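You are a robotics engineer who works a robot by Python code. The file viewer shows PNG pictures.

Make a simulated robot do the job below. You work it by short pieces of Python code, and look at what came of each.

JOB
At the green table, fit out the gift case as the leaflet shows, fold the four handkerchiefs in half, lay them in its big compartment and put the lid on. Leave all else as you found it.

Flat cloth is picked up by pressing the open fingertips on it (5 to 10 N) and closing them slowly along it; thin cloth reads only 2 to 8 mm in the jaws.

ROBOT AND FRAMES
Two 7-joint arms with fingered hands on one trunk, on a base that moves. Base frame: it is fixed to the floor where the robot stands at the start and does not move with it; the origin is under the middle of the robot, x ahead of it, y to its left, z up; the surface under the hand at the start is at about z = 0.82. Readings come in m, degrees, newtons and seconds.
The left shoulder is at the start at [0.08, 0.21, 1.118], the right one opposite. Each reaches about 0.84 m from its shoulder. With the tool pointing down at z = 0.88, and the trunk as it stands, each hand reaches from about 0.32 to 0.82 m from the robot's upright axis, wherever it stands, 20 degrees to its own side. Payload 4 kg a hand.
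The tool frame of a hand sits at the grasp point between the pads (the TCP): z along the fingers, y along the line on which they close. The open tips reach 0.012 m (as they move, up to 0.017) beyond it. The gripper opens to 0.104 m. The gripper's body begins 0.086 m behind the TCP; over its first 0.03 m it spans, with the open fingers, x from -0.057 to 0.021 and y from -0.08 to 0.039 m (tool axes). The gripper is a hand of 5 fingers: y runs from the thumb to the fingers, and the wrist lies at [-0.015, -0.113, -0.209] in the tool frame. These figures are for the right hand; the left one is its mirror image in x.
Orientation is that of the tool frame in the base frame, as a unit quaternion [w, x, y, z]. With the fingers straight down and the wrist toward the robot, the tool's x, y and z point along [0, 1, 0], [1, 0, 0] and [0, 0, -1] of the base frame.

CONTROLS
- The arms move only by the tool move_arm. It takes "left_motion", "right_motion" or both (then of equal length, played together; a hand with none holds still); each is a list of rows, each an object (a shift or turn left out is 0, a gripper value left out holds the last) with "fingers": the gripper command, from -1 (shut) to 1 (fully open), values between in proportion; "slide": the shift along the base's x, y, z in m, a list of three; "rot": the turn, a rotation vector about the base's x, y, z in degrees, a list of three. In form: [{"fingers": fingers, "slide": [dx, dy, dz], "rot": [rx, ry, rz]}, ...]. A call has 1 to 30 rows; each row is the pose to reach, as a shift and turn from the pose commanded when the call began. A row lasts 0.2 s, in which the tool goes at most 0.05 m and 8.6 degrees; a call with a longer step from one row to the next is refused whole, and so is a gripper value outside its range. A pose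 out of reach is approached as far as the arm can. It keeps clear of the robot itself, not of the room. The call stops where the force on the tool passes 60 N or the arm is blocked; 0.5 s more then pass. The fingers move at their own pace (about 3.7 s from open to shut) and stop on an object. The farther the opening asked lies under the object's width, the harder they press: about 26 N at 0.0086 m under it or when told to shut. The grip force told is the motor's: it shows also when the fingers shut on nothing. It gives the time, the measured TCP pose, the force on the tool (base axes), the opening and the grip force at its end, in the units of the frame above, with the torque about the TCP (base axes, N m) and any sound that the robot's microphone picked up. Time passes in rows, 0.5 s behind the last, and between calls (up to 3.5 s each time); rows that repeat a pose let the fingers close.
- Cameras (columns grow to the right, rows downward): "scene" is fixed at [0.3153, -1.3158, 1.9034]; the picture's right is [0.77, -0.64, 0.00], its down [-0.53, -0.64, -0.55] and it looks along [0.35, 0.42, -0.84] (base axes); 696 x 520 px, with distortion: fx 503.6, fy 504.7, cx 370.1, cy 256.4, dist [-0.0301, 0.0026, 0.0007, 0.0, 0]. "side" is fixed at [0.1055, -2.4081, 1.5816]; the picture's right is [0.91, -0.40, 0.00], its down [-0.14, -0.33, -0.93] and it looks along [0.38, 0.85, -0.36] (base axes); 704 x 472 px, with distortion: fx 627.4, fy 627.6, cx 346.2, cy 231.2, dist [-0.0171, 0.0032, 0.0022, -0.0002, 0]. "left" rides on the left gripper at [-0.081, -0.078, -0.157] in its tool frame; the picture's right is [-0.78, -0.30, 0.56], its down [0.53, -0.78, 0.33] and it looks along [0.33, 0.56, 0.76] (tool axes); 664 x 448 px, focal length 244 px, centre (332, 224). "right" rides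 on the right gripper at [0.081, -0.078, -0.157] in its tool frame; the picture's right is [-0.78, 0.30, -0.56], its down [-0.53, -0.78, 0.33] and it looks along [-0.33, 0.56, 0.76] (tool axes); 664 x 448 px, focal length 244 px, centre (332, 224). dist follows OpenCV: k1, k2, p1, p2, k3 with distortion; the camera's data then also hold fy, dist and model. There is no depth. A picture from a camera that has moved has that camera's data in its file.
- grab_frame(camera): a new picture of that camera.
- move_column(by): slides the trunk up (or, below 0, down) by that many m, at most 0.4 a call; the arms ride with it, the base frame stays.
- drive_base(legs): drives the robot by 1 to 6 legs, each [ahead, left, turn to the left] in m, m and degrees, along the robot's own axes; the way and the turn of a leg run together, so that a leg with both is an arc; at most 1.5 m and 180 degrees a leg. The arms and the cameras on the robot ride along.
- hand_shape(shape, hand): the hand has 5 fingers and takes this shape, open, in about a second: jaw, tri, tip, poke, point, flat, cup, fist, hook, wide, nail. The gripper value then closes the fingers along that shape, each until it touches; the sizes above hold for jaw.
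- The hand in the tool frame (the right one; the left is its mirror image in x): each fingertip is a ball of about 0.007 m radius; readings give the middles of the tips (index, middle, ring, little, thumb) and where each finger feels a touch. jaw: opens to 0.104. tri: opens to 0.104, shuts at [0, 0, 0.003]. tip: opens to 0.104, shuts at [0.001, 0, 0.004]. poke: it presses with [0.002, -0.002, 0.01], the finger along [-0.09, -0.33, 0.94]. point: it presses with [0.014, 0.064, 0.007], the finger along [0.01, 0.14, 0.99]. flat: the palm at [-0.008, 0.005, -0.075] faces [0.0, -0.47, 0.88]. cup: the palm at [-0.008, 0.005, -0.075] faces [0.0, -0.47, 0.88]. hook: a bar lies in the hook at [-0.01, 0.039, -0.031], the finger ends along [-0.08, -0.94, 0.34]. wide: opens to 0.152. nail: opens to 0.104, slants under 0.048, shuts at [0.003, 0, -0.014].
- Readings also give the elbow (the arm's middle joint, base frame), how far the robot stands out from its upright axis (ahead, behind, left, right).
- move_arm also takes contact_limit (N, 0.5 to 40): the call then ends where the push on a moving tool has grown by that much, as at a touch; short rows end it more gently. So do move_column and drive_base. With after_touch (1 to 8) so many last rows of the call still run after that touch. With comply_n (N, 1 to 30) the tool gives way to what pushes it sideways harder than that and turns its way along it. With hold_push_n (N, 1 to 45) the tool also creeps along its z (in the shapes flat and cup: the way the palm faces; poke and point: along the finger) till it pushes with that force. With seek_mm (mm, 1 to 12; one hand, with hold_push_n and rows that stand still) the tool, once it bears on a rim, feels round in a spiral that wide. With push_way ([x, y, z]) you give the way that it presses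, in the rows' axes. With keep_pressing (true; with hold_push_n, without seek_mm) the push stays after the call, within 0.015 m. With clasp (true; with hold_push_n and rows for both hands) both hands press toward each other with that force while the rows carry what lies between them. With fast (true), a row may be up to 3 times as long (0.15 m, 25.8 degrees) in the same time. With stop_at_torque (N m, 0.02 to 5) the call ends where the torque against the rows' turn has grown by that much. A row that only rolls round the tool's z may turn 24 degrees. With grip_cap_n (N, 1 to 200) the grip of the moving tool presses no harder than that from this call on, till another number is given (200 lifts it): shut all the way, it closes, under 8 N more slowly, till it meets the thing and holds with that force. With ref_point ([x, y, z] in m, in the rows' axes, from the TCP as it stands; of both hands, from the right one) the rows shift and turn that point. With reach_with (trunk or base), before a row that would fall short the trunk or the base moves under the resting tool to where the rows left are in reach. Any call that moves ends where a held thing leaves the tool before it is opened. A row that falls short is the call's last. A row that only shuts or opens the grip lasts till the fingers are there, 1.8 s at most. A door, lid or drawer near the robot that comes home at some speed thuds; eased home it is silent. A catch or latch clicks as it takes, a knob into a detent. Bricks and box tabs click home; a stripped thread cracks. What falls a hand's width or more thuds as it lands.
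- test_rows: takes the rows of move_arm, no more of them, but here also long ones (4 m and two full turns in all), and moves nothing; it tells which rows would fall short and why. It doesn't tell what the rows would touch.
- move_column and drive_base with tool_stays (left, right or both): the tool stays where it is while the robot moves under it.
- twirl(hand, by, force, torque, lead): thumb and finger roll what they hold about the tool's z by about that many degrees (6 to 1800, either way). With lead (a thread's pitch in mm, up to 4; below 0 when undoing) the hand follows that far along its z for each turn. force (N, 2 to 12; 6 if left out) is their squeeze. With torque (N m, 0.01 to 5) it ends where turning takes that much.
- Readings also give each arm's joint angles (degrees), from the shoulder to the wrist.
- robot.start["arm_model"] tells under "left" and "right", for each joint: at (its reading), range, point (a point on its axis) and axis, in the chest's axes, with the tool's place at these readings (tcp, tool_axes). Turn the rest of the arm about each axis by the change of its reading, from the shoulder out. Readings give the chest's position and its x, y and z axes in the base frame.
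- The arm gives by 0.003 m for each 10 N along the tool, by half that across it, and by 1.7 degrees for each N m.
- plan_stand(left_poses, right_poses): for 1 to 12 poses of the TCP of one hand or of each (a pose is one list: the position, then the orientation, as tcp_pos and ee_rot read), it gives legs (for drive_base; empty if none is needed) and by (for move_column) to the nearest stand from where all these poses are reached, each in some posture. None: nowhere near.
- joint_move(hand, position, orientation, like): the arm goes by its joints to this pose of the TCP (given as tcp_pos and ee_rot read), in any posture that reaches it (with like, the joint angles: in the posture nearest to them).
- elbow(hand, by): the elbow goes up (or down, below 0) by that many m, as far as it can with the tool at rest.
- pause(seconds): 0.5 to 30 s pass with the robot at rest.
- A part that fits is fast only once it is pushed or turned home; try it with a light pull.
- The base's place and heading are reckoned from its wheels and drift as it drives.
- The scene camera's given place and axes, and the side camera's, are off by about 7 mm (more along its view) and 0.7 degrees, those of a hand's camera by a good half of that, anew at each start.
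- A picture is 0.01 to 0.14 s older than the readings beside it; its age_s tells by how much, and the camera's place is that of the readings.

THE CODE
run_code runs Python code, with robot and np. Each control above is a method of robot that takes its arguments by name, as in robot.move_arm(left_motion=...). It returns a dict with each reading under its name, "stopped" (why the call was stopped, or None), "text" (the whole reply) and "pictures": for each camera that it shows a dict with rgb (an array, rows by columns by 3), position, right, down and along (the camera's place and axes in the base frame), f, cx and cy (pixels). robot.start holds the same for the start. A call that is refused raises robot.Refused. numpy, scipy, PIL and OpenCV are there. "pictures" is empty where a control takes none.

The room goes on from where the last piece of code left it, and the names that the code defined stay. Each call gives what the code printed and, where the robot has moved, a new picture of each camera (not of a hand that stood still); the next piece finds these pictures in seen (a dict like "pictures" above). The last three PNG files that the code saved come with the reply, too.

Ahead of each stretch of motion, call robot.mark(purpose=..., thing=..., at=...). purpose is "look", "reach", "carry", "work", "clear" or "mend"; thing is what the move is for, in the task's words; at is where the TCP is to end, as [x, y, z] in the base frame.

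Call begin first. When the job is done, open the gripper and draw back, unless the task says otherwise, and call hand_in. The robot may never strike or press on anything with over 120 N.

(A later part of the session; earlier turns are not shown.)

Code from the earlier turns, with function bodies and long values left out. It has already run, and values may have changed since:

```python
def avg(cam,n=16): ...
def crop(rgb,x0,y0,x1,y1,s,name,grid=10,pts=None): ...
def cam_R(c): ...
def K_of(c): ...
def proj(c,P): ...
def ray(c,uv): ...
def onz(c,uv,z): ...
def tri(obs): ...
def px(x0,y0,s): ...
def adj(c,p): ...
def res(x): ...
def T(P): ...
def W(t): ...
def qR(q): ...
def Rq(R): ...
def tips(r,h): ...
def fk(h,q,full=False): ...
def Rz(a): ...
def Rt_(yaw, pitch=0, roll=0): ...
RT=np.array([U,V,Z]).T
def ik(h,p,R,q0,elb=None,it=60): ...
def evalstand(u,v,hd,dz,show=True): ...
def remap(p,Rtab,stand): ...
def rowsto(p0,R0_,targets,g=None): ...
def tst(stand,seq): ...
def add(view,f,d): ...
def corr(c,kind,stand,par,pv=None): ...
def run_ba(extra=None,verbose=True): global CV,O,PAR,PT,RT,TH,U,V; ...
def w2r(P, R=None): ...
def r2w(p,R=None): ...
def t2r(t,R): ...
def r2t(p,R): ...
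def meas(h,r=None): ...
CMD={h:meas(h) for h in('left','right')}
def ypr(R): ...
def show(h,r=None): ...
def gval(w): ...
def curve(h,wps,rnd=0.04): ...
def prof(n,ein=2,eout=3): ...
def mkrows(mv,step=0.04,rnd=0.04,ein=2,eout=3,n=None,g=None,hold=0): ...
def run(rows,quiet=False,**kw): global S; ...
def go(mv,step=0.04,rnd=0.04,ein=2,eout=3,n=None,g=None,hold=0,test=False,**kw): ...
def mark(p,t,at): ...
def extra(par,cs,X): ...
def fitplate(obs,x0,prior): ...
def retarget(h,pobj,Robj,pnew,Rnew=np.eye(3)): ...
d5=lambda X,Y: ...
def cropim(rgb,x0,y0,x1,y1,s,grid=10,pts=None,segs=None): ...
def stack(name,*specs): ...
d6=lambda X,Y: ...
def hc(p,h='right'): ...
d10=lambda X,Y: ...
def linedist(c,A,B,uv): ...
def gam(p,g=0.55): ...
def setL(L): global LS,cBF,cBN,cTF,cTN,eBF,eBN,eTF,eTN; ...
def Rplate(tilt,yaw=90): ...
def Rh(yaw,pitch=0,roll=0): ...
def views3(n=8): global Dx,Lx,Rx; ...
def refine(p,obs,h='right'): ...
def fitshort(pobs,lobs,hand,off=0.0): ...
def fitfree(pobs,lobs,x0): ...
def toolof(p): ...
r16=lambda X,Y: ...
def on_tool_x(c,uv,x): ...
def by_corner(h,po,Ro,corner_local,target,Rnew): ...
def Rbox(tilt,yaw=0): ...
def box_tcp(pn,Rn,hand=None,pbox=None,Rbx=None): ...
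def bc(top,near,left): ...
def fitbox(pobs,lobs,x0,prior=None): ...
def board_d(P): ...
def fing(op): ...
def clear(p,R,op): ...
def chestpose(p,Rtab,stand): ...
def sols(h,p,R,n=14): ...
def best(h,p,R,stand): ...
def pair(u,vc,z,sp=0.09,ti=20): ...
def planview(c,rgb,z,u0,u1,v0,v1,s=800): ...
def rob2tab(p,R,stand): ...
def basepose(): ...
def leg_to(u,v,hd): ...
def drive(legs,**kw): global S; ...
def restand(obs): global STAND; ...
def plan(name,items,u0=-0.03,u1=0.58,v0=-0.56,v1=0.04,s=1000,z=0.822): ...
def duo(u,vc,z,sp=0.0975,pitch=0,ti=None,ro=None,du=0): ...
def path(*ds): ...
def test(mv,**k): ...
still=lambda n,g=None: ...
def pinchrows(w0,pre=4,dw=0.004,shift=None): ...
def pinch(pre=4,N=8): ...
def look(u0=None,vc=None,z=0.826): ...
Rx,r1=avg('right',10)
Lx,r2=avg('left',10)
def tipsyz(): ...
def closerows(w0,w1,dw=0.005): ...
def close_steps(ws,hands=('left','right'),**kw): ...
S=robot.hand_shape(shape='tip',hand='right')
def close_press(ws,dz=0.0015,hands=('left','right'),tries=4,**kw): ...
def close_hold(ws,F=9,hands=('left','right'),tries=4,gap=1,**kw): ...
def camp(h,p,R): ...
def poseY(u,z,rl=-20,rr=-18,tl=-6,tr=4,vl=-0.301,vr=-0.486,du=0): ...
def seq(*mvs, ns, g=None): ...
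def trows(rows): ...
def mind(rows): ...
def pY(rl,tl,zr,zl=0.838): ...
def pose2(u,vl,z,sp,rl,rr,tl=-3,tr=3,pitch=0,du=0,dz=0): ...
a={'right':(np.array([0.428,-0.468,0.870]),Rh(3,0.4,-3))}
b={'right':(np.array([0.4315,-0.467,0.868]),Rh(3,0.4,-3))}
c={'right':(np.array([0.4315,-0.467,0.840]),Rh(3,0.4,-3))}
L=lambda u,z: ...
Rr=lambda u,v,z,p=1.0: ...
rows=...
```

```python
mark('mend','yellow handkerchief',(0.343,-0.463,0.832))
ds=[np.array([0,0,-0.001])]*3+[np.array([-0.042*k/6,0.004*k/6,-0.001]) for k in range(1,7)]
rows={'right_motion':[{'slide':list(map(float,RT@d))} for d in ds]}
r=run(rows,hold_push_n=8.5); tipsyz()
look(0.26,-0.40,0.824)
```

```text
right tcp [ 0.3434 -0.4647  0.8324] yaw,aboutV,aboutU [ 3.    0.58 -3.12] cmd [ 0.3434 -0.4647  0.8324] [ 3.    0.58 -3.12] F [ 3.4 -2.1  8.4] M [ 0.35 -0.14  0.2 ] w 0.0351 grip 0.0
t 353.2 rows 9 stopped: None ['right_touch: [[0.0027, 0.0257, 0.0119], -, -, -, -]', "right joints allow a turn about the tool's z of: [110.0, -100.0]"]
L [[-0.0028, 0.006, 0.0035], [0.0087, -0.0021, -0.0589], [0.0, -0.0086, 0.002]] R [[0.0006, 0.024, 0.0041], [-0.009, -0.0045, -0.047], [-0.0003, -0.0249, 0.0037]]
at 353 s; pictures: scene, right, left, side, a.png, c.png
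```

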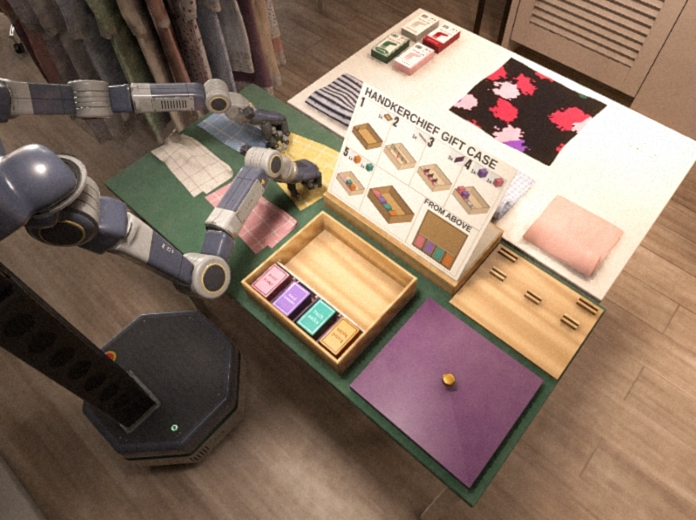

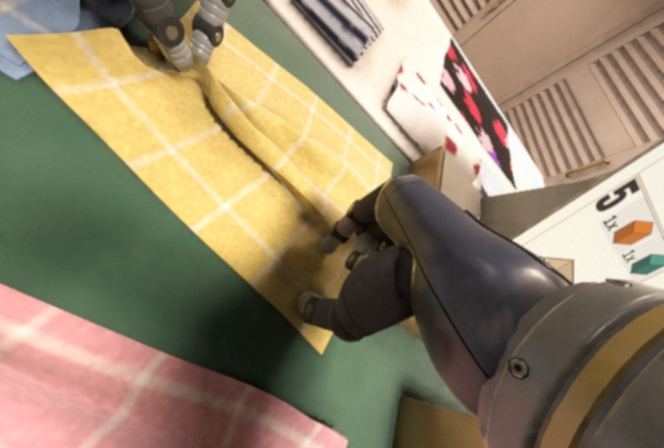

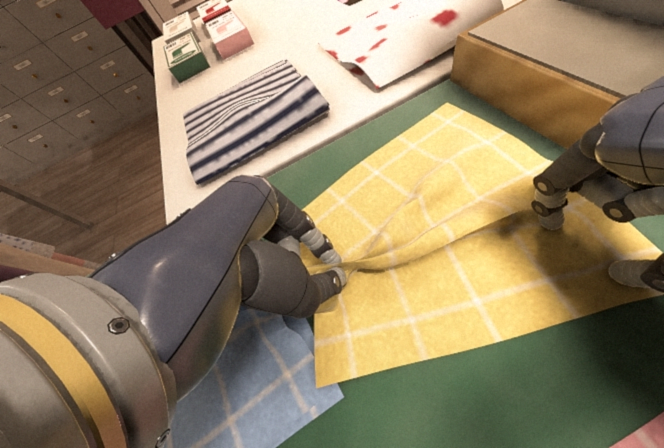

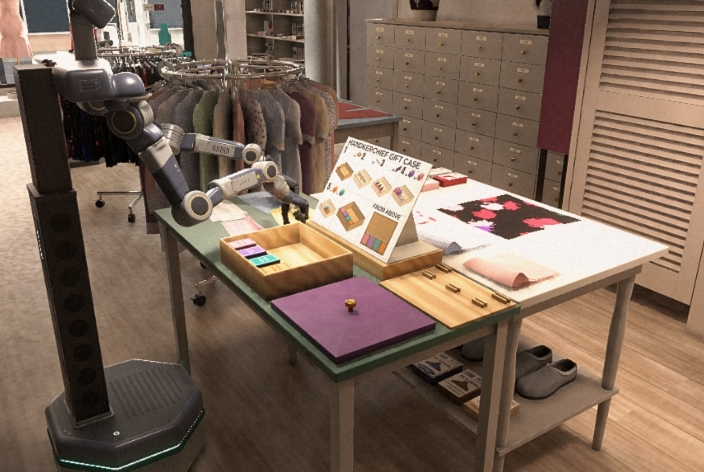

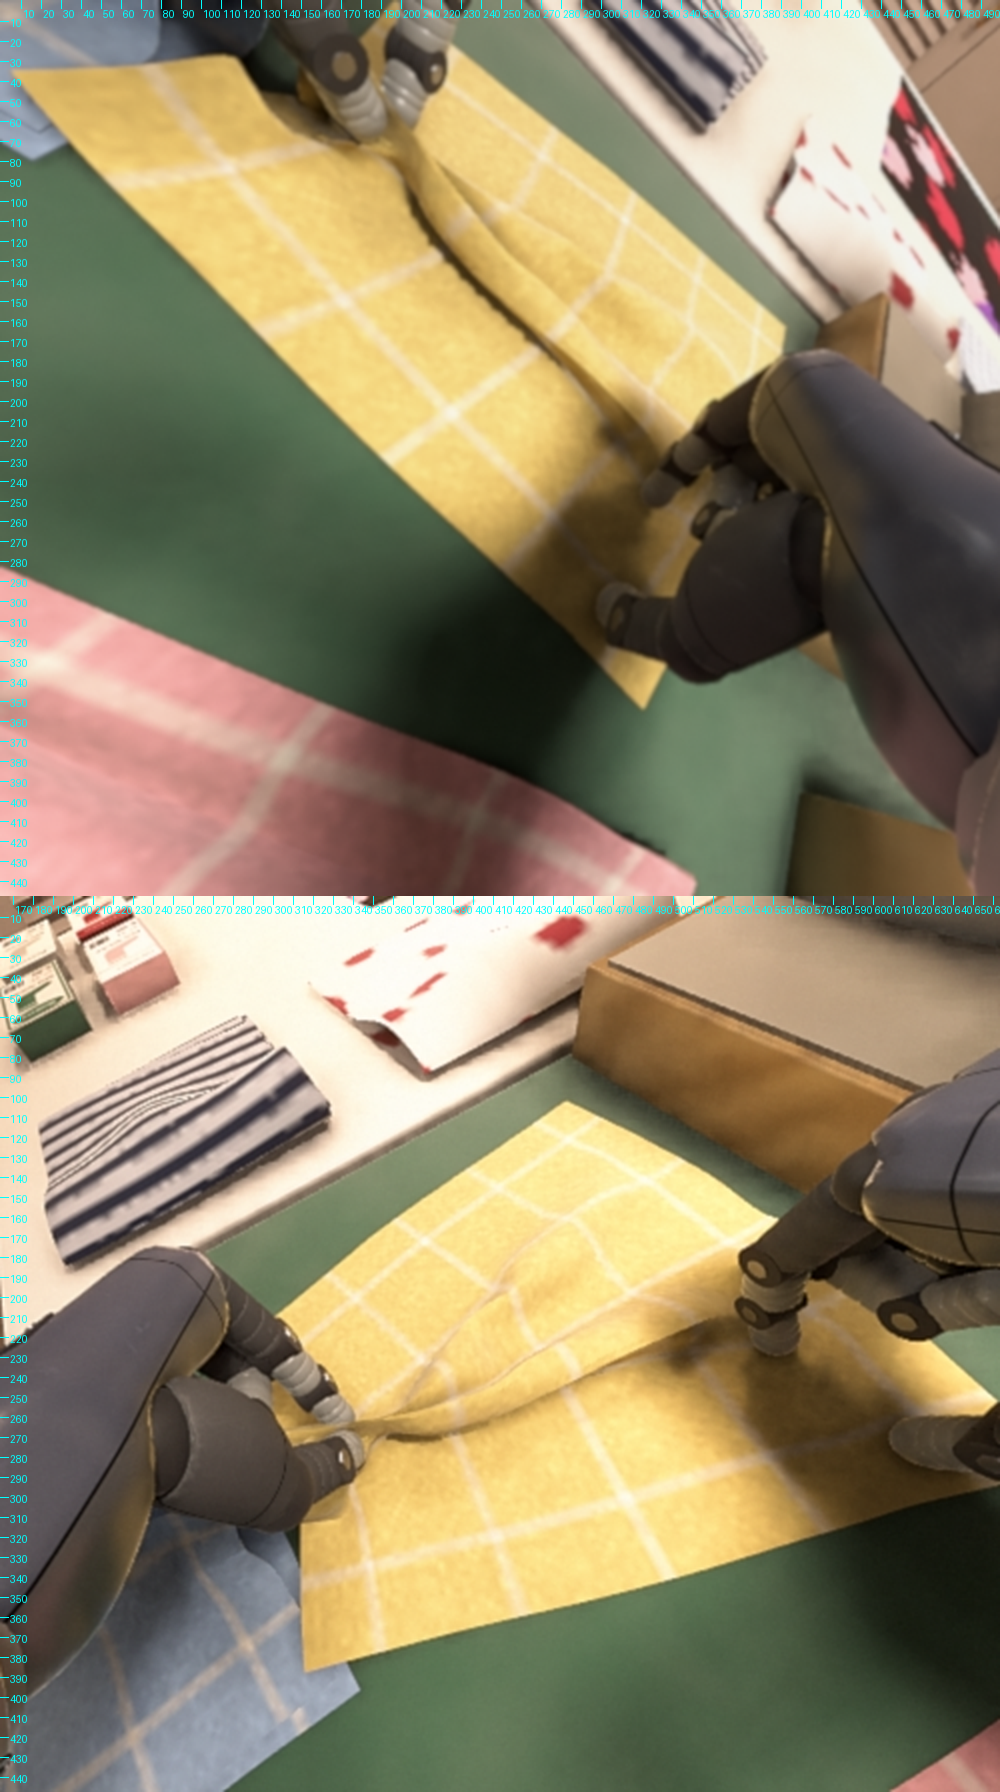

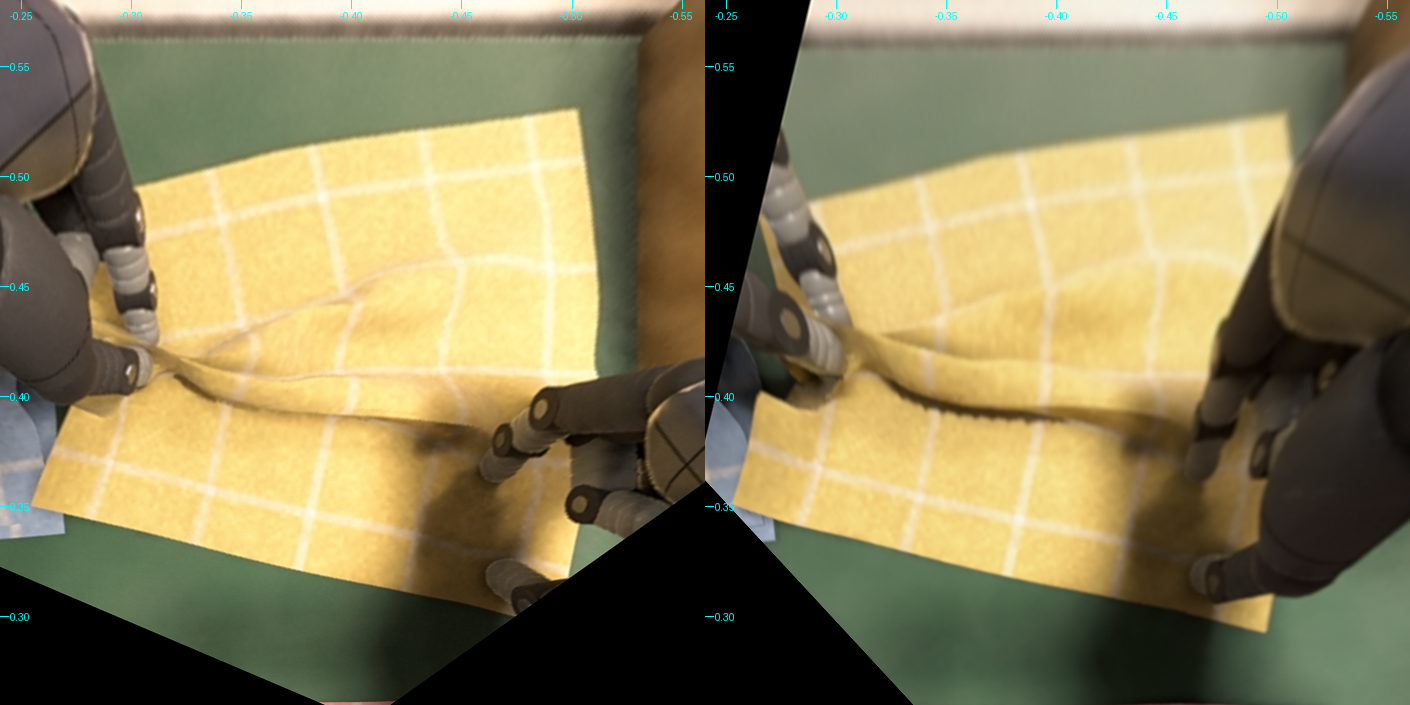

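```python
mark('mend','yellow handkerchief',(0.411,-0.469,0.832))
mv={'right':[Rr(0.350,-0.465,0.852,0.7),Rr(0.405,-0.468,0.856,0.5),Rr(0.4115,-0.469,0.8395,0.4)]}
if test(mv,step=0.025,rnd=0.012): go(mv,step=0.025,rnd=0.012,g=(1,gval(0.038)),hold=1)
look(0.26,-0.40,0.825)
```

```text
['every row is in reach']
right tcp [ 0.4095 -0.4692  0.8354] yaw,aboutV,aboutU [ 3.05  1.7  -3.  ] cmd [ 0.4115 -0.469   0.8395] [ 3.   0.4 -3. ] F [-0.8 -1.2  2.3] M [ 0.27 -0.01  0.03] w 0.0385 grip 0.1
t 355.1 rows 8 stopped: None ["right joints allow a turn about the tool's z of: [80.0, -60.0]"]
at 355 s; pictures: scene, right, side, a.png, c.png
```

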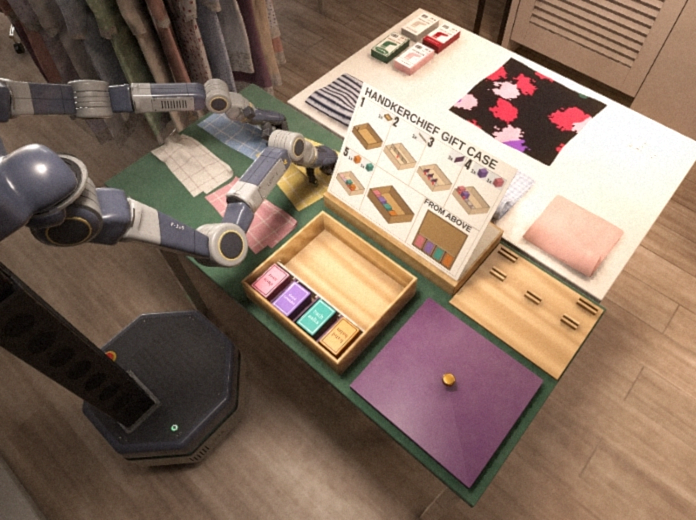

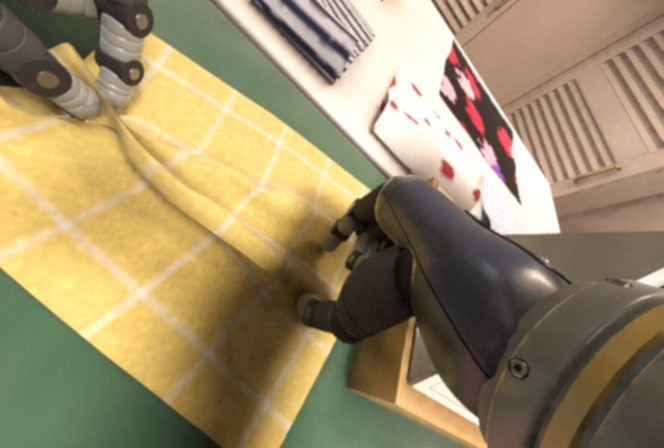

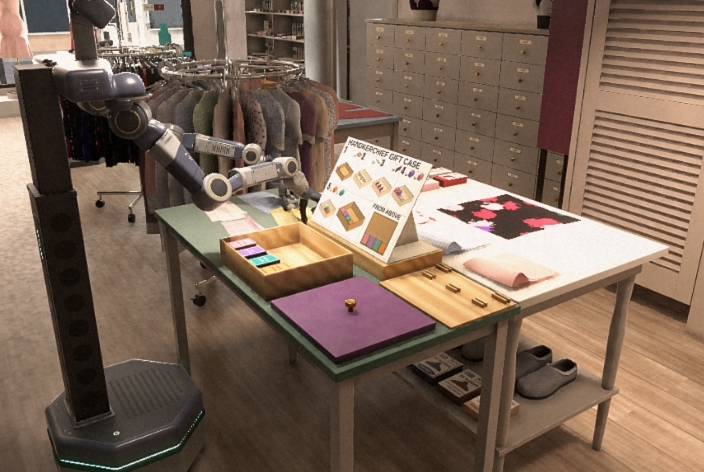

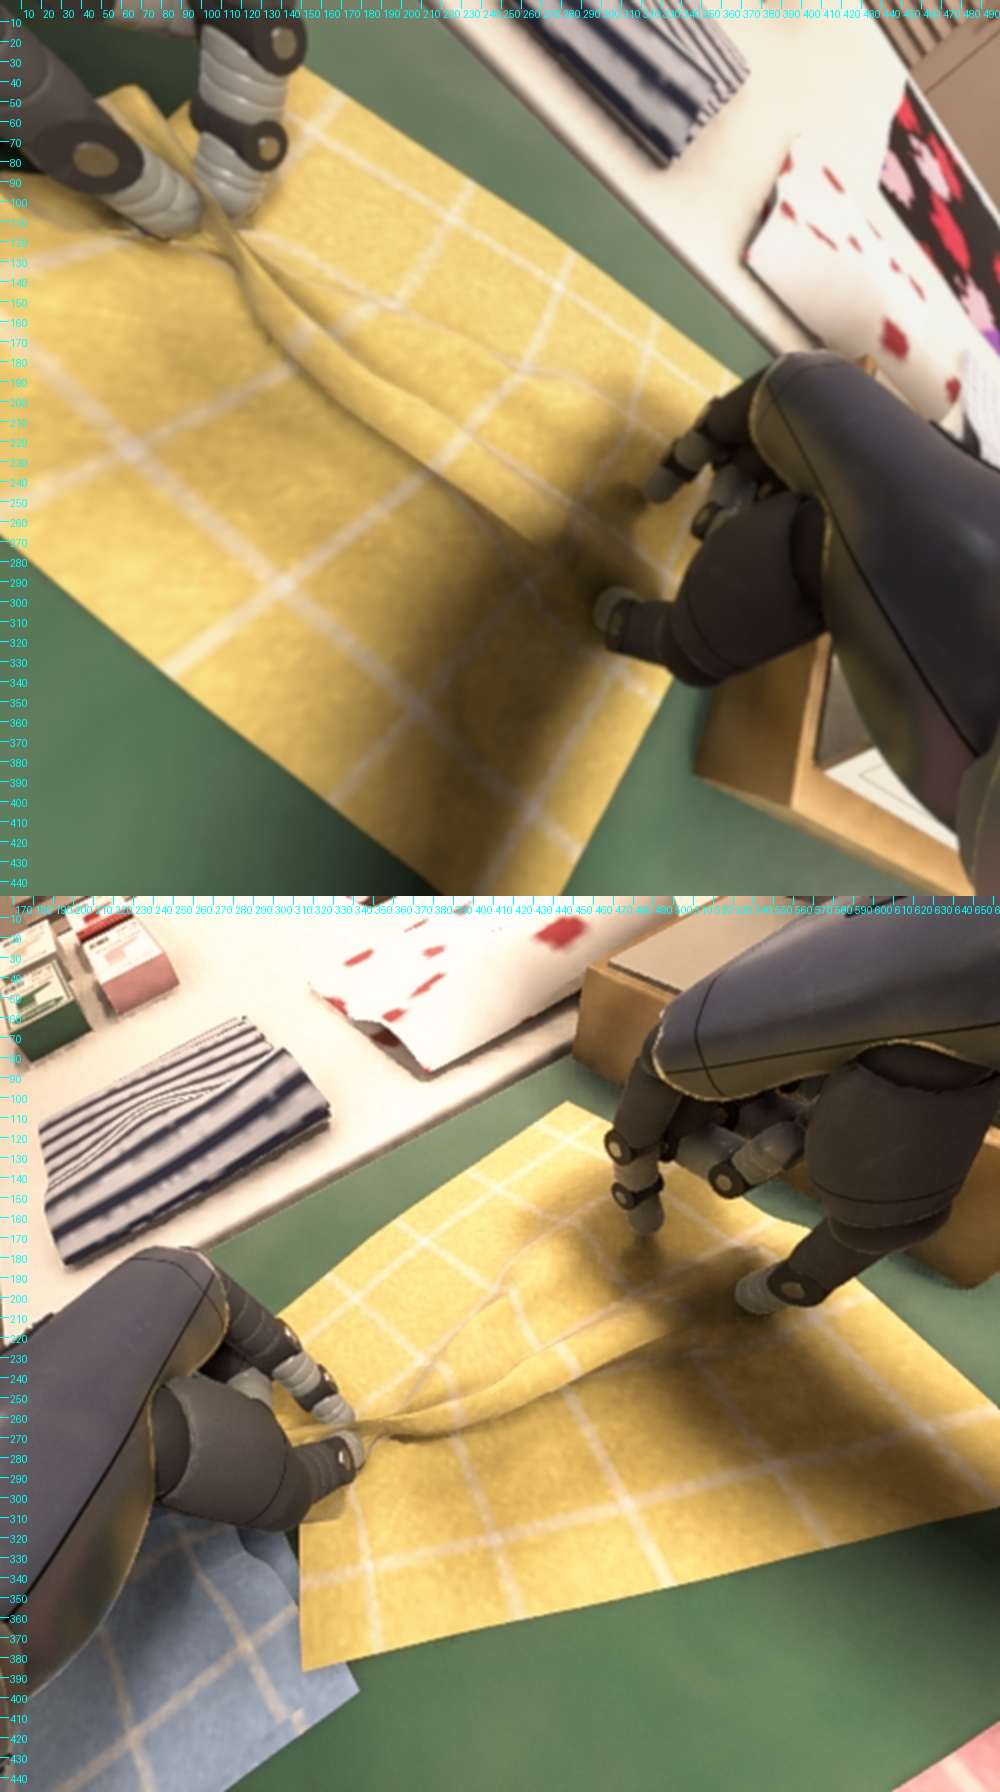

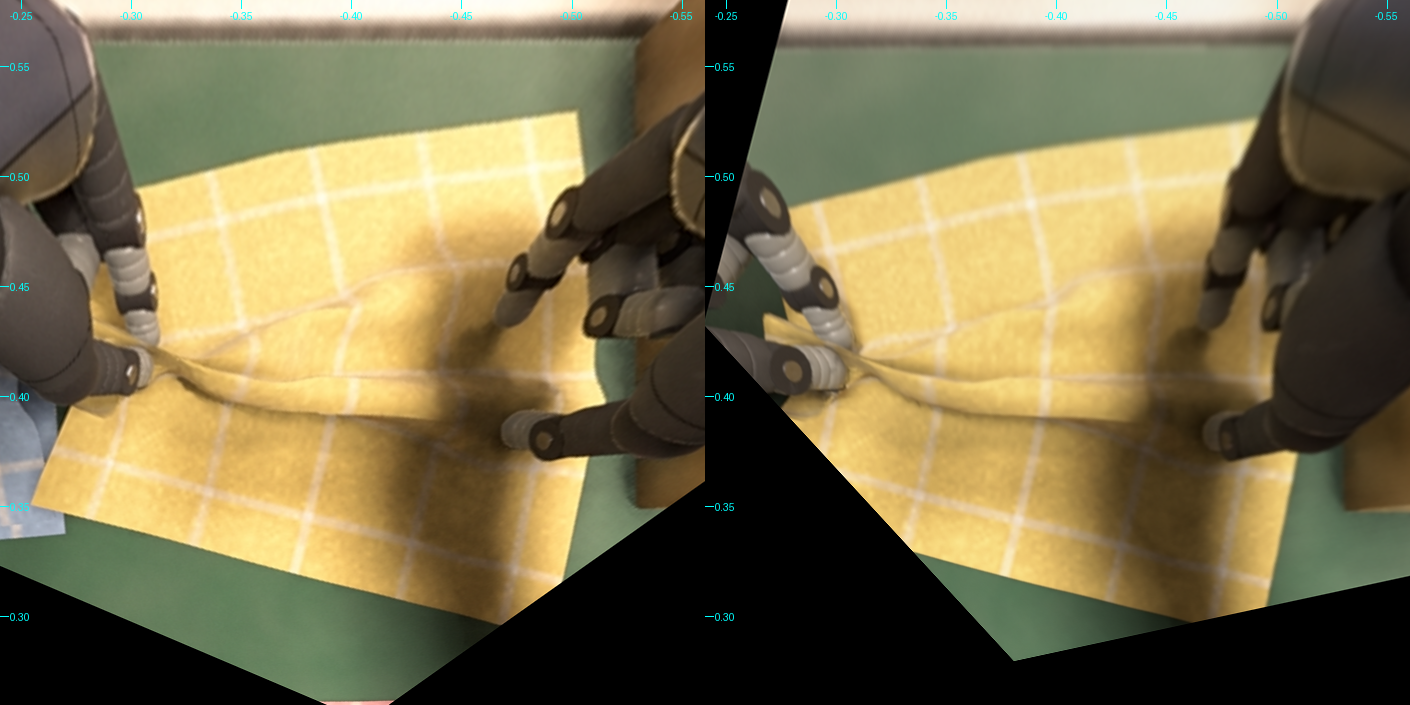

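```python
def sync(*hs):
    for h in hs or('left','right'): CMD[h]=meas(h)
sync('right')
rows=seq({'right':Rr(0.410,-0.469,0.847,1.0)},{'right':Rr(0.4155,-0.469,0.847,0.5)},{'right':Rr(0.4155,-0.469,0.837,0.5)},ns=[1,1,2],g=(1,gval(0.033)))
run(rows)
rows={'right_motion':[{'slide':[0,0,-0.002]}]+[{'slide':[0,0,-0.003]}]*4}
r=run(rows,hold_push_n=10); tipsyz()
look(0.26,-0.40,0.825)
```

```text
right tcp [ 0.4154 -0.469   0.8366] yaw,aboutV,aboutU [ 3.07  0.58 -3.12] cmd [ 0.4155 -0.469   0.837 ] [ 3.   0.5 -3. ] F [-2.5 -0.8  3.1] M [ 0.26 -0.13  0.14] w 0.0303 grip 0.1
t 356.3 rows 4 stopped: None ["right joints allow a turn about the tool's z of: [80.0, -60.0]"]
right tcp [ 0.4156 -0.4685  0.8322] yaw,aboutV,aboutU [ 3.09  0.09 -3.17] cmd [ 0.4156 -0.4685  0.8322] [ 3.09  0.09 -3.17] F [-1.2 -1.2 10.5] M [0.35 0.07 0.33] w 0.0334 grip 0.0
t 357.8 rows 5 stopped: None ['right_touch: [[0.0022, 0.0249, 0.0115], -, -, -, [0.0026, -0.0278, 0.012]]', "right joints allow a turn about the tool's z of: [70.0, -60.0]"]
L [[-0.0028, 0.006, 0.0035], [0.0087, -0.0021, -0.0589], [0.0, -0.0086, 0.002]] R [[0.0007, 0.023, 0.0039], [-0.009, -0.0045, -0.047], [-0.0001, -0.0247, 0.0037]]
at 358 s; pictures: scene, right, side, a.png, c.png
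```

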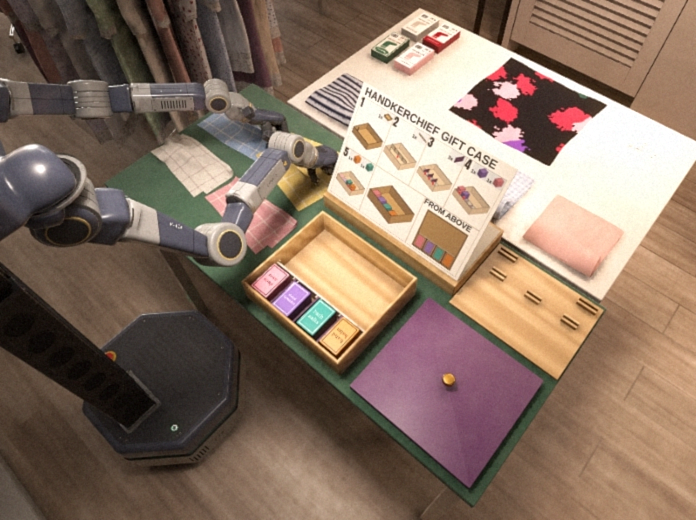

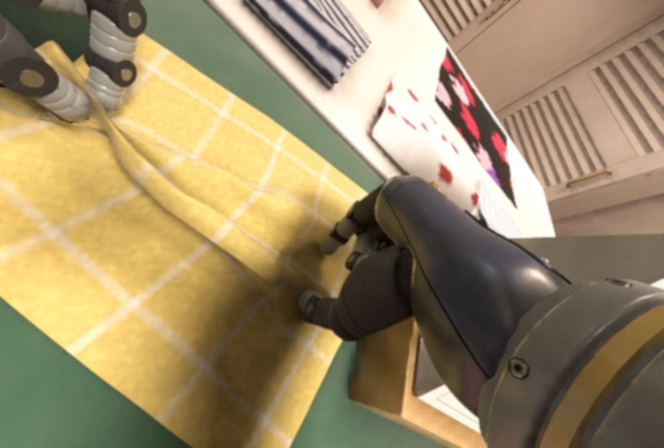

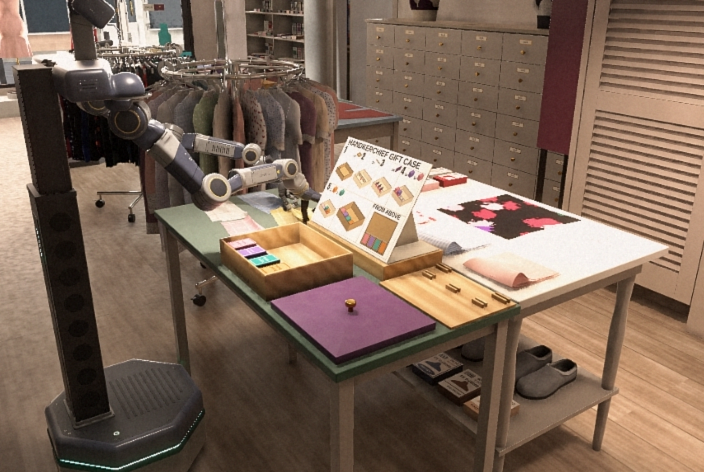

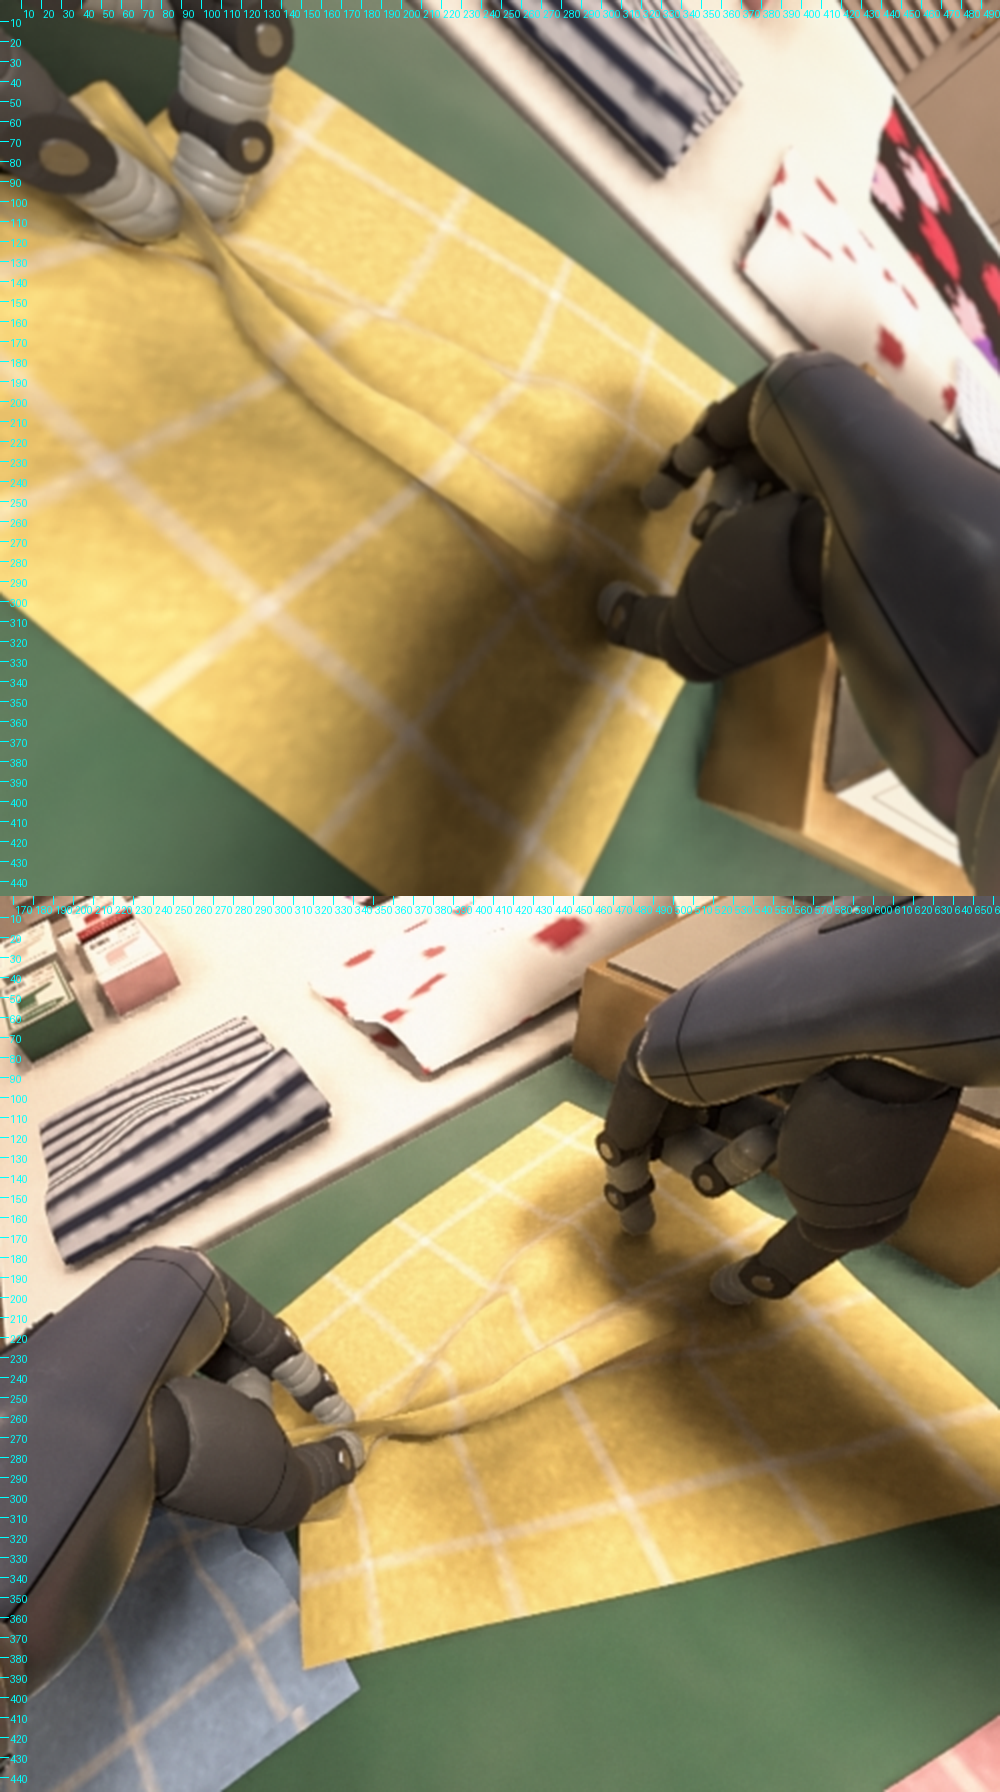

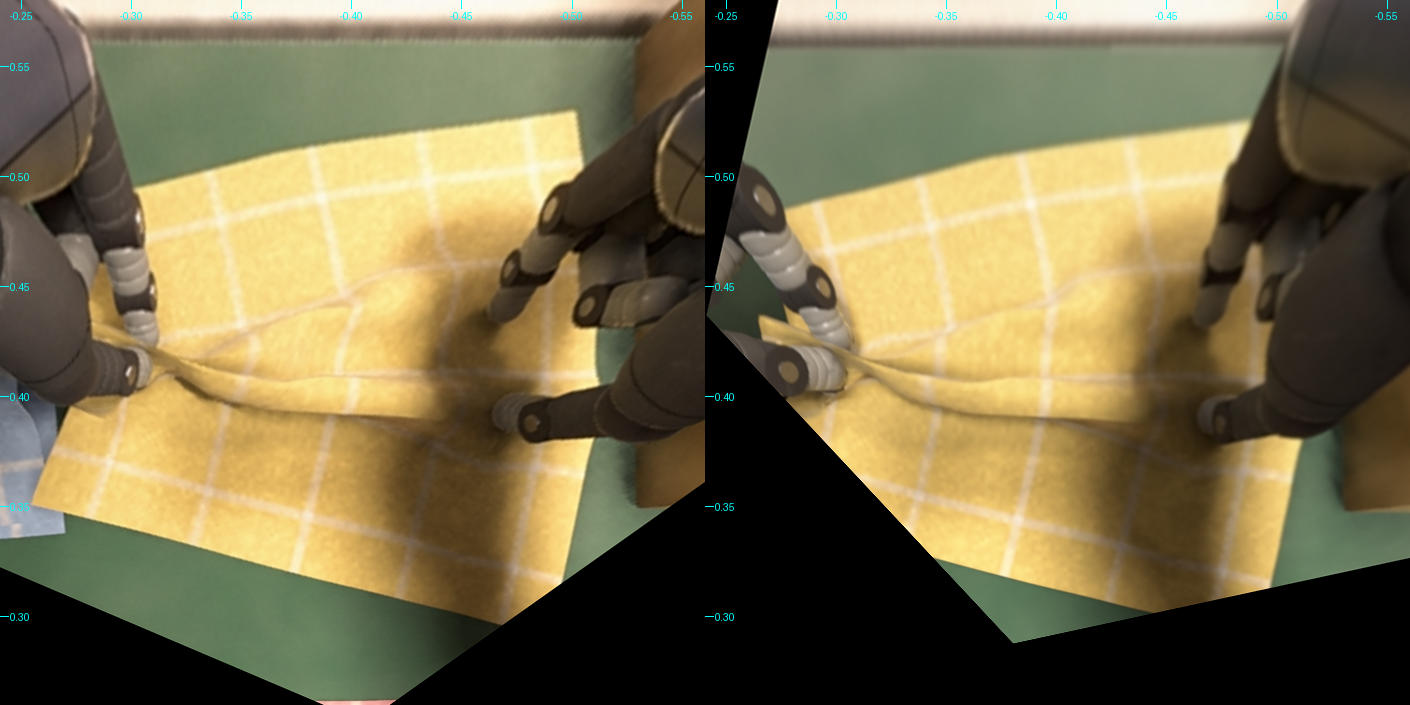

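```python
mark('work','yellow handkerchief',(0.415,-0.469,0.831))
r=close_hold([0.027,0.021],F=10,hands=('right',),tries=1,grip_cap_n=14)
look(0.26,-0.40,0.825)
```

```text
right tcp [ 0.4151 -0.4687  0.8296] yaw,aboutV,aboutU [ 3.07  0.58 -3.12] cmd [ 0.4151 -0.4687  0.8296] [ 3.07  0.58 -3.12] F [-1.6  0.8  3.6] M [ 0.04 -0.08  0.2 ] w 0.0147 grip 11.5
t 359.1 rows 2 stopped: stopped in row 2 (right hand): the held thing left the tool; the commanded pose is now the measured one ["right joints allow a turn about the tool's z of: [70.0, -60.0]", 'stopped in row 2 (right hand): the held thing left the tool; the commanded pose is now the measured one']
L [[-0.0028, 0.006, 0.0035], [0.0087, -0.0021, -0.0589], [0.0, -0.0086, 0.002]] R [[0.0027, 0.0048, 0.0014], [-0.007, -0.0033, -0.0565], [0.0007, -0.0048, 0.0003]]
at 359 s; pictures: scene, right, side, a.png, c.png
```

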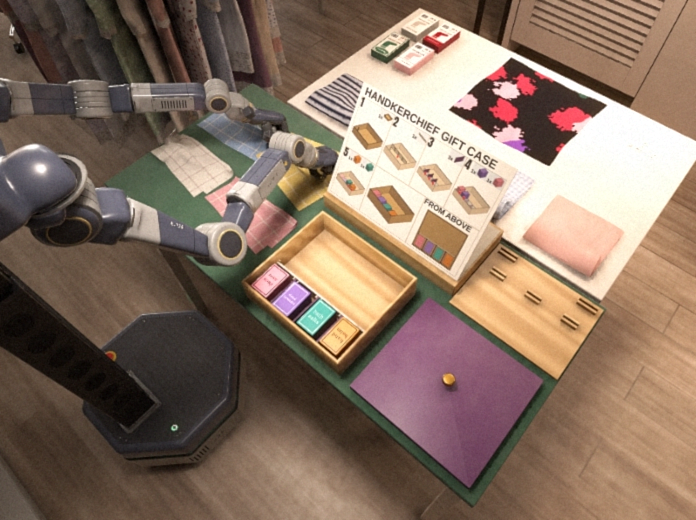

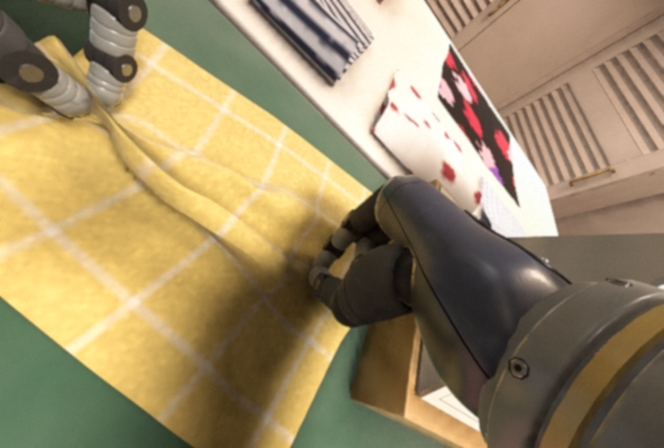

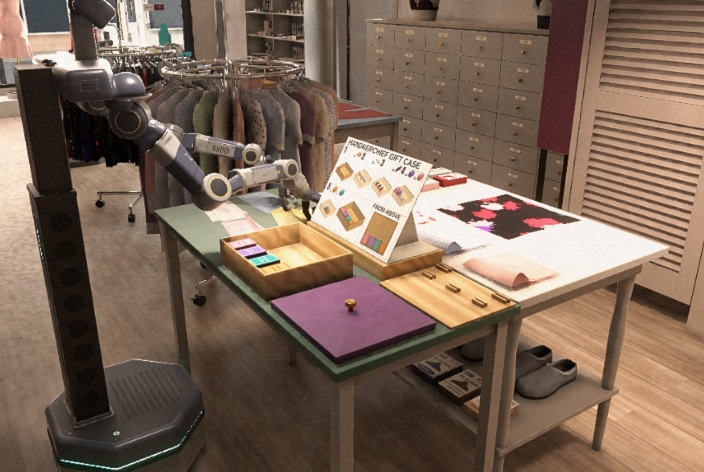

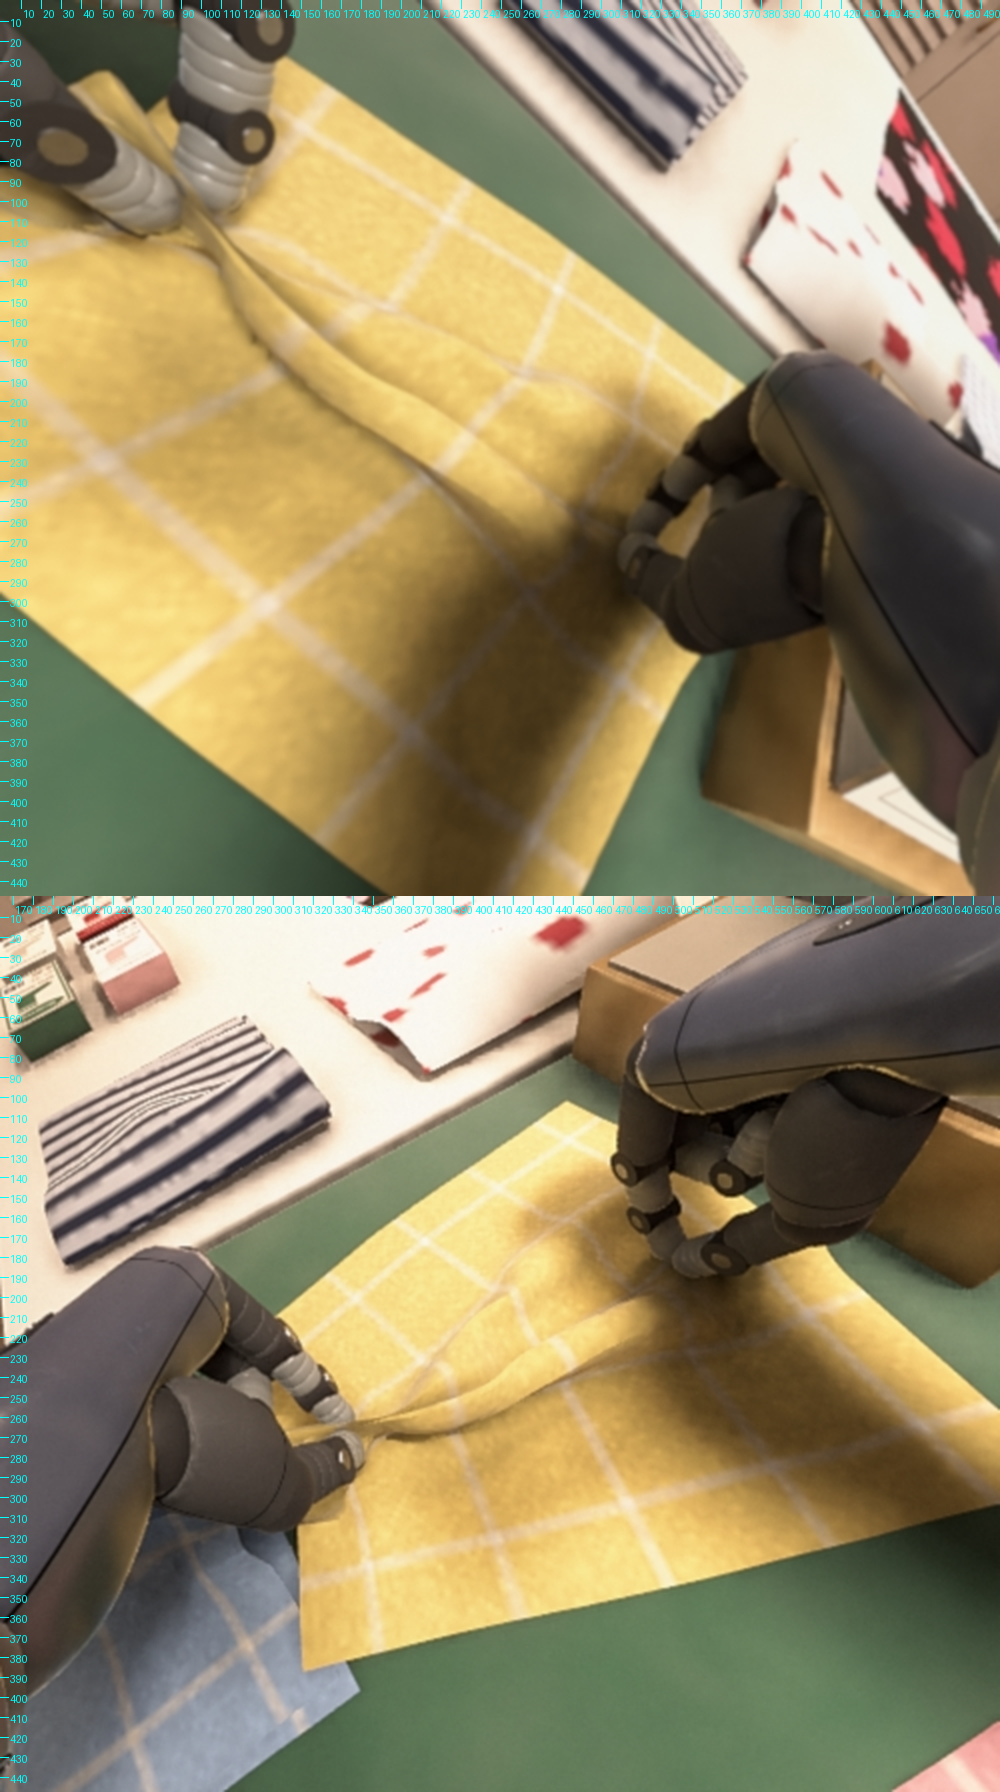

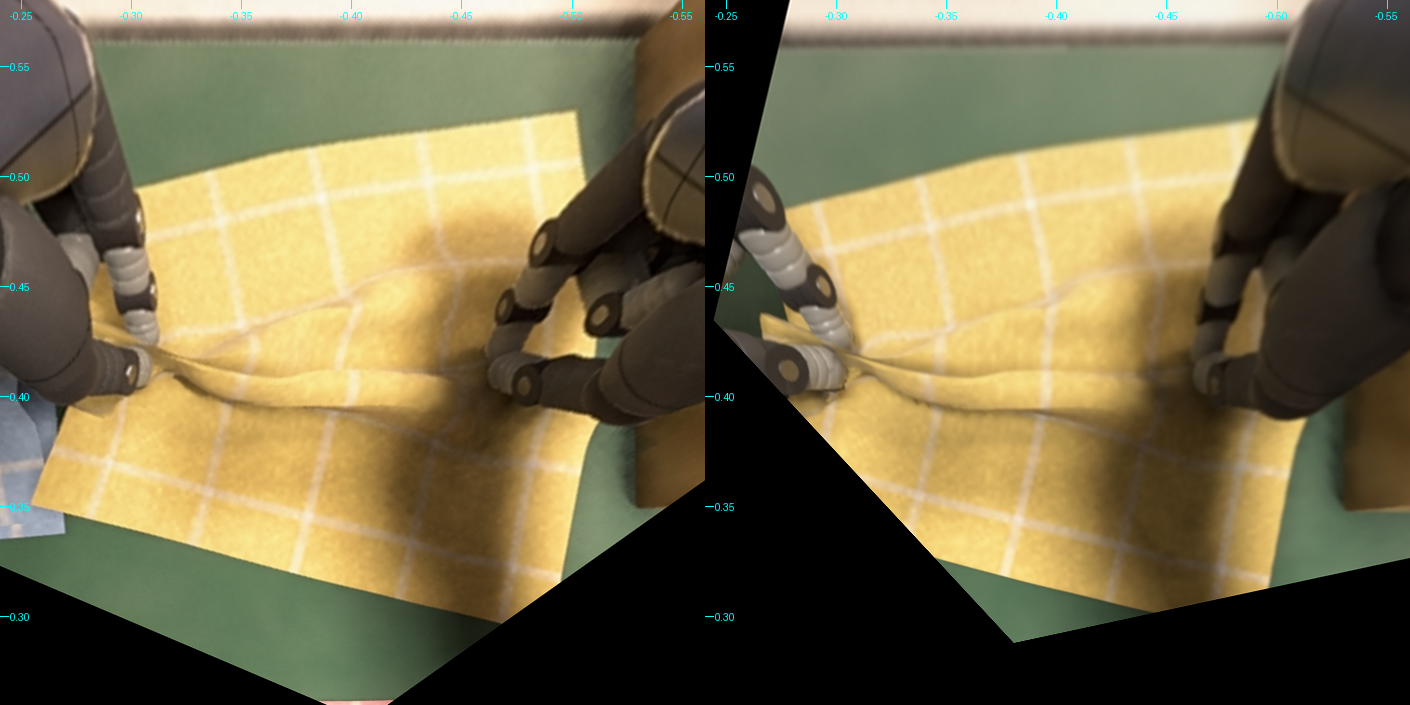

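```python
mark('mend','yellow handkerchief',(0.414,-0.458,0.832))
sync()
Rr2=lambda u,v,z,p=0.4,t=0,r=0:(np.array([u,v,z]),Rh(t,p,r))
rows=seq({'right':Rr2(0.415,-0.467,0.846,t=2,r=-2)},{'right':Rr2(0.4145,-0.4585,0.848,t=-1)},{'right':Rr2(0.4145,-0.4585,0.843,t=-1)},ns=[2,3,2],g=(1,gval(0.06)))
print(mind({**rows,'left_motion':[{}]*7}))
if trows(rows): run(rows)
views3()
plan('c.png',[(hc(Lx,'left'),Lx),(hc(Rx),Rx)],u0=0.33,u1=0.51,v0=-0.53,v1=-0.38,s=5000,z=0.824)
stack('b.png',(Lx,400,110,650,320,4),(Rx,150,130,400,380,4))
```

```text
[0.076 0.074 0.071 0.068 0.066 0.066 0.067]
['every row is in reach']
right tcp [ 0.4141 -0.4584  0.8416] yaw,aboutV,aboutU [-0.9   0.56  0.12] cmd [ 0.4145 -0.4585  0.843 ] [-1.   0.4  0. ] F [-1.2 -0.4  3.5] M [-0.01  0.23  0.15] w 0.0595 grip 0.0
t 360.8 rows 7 stopped: None ["right joints allow a turn about the tool's z of: [70.0, -70.0]"]
at 361 s; pictures: scene, right, side, c.png, b.png
```

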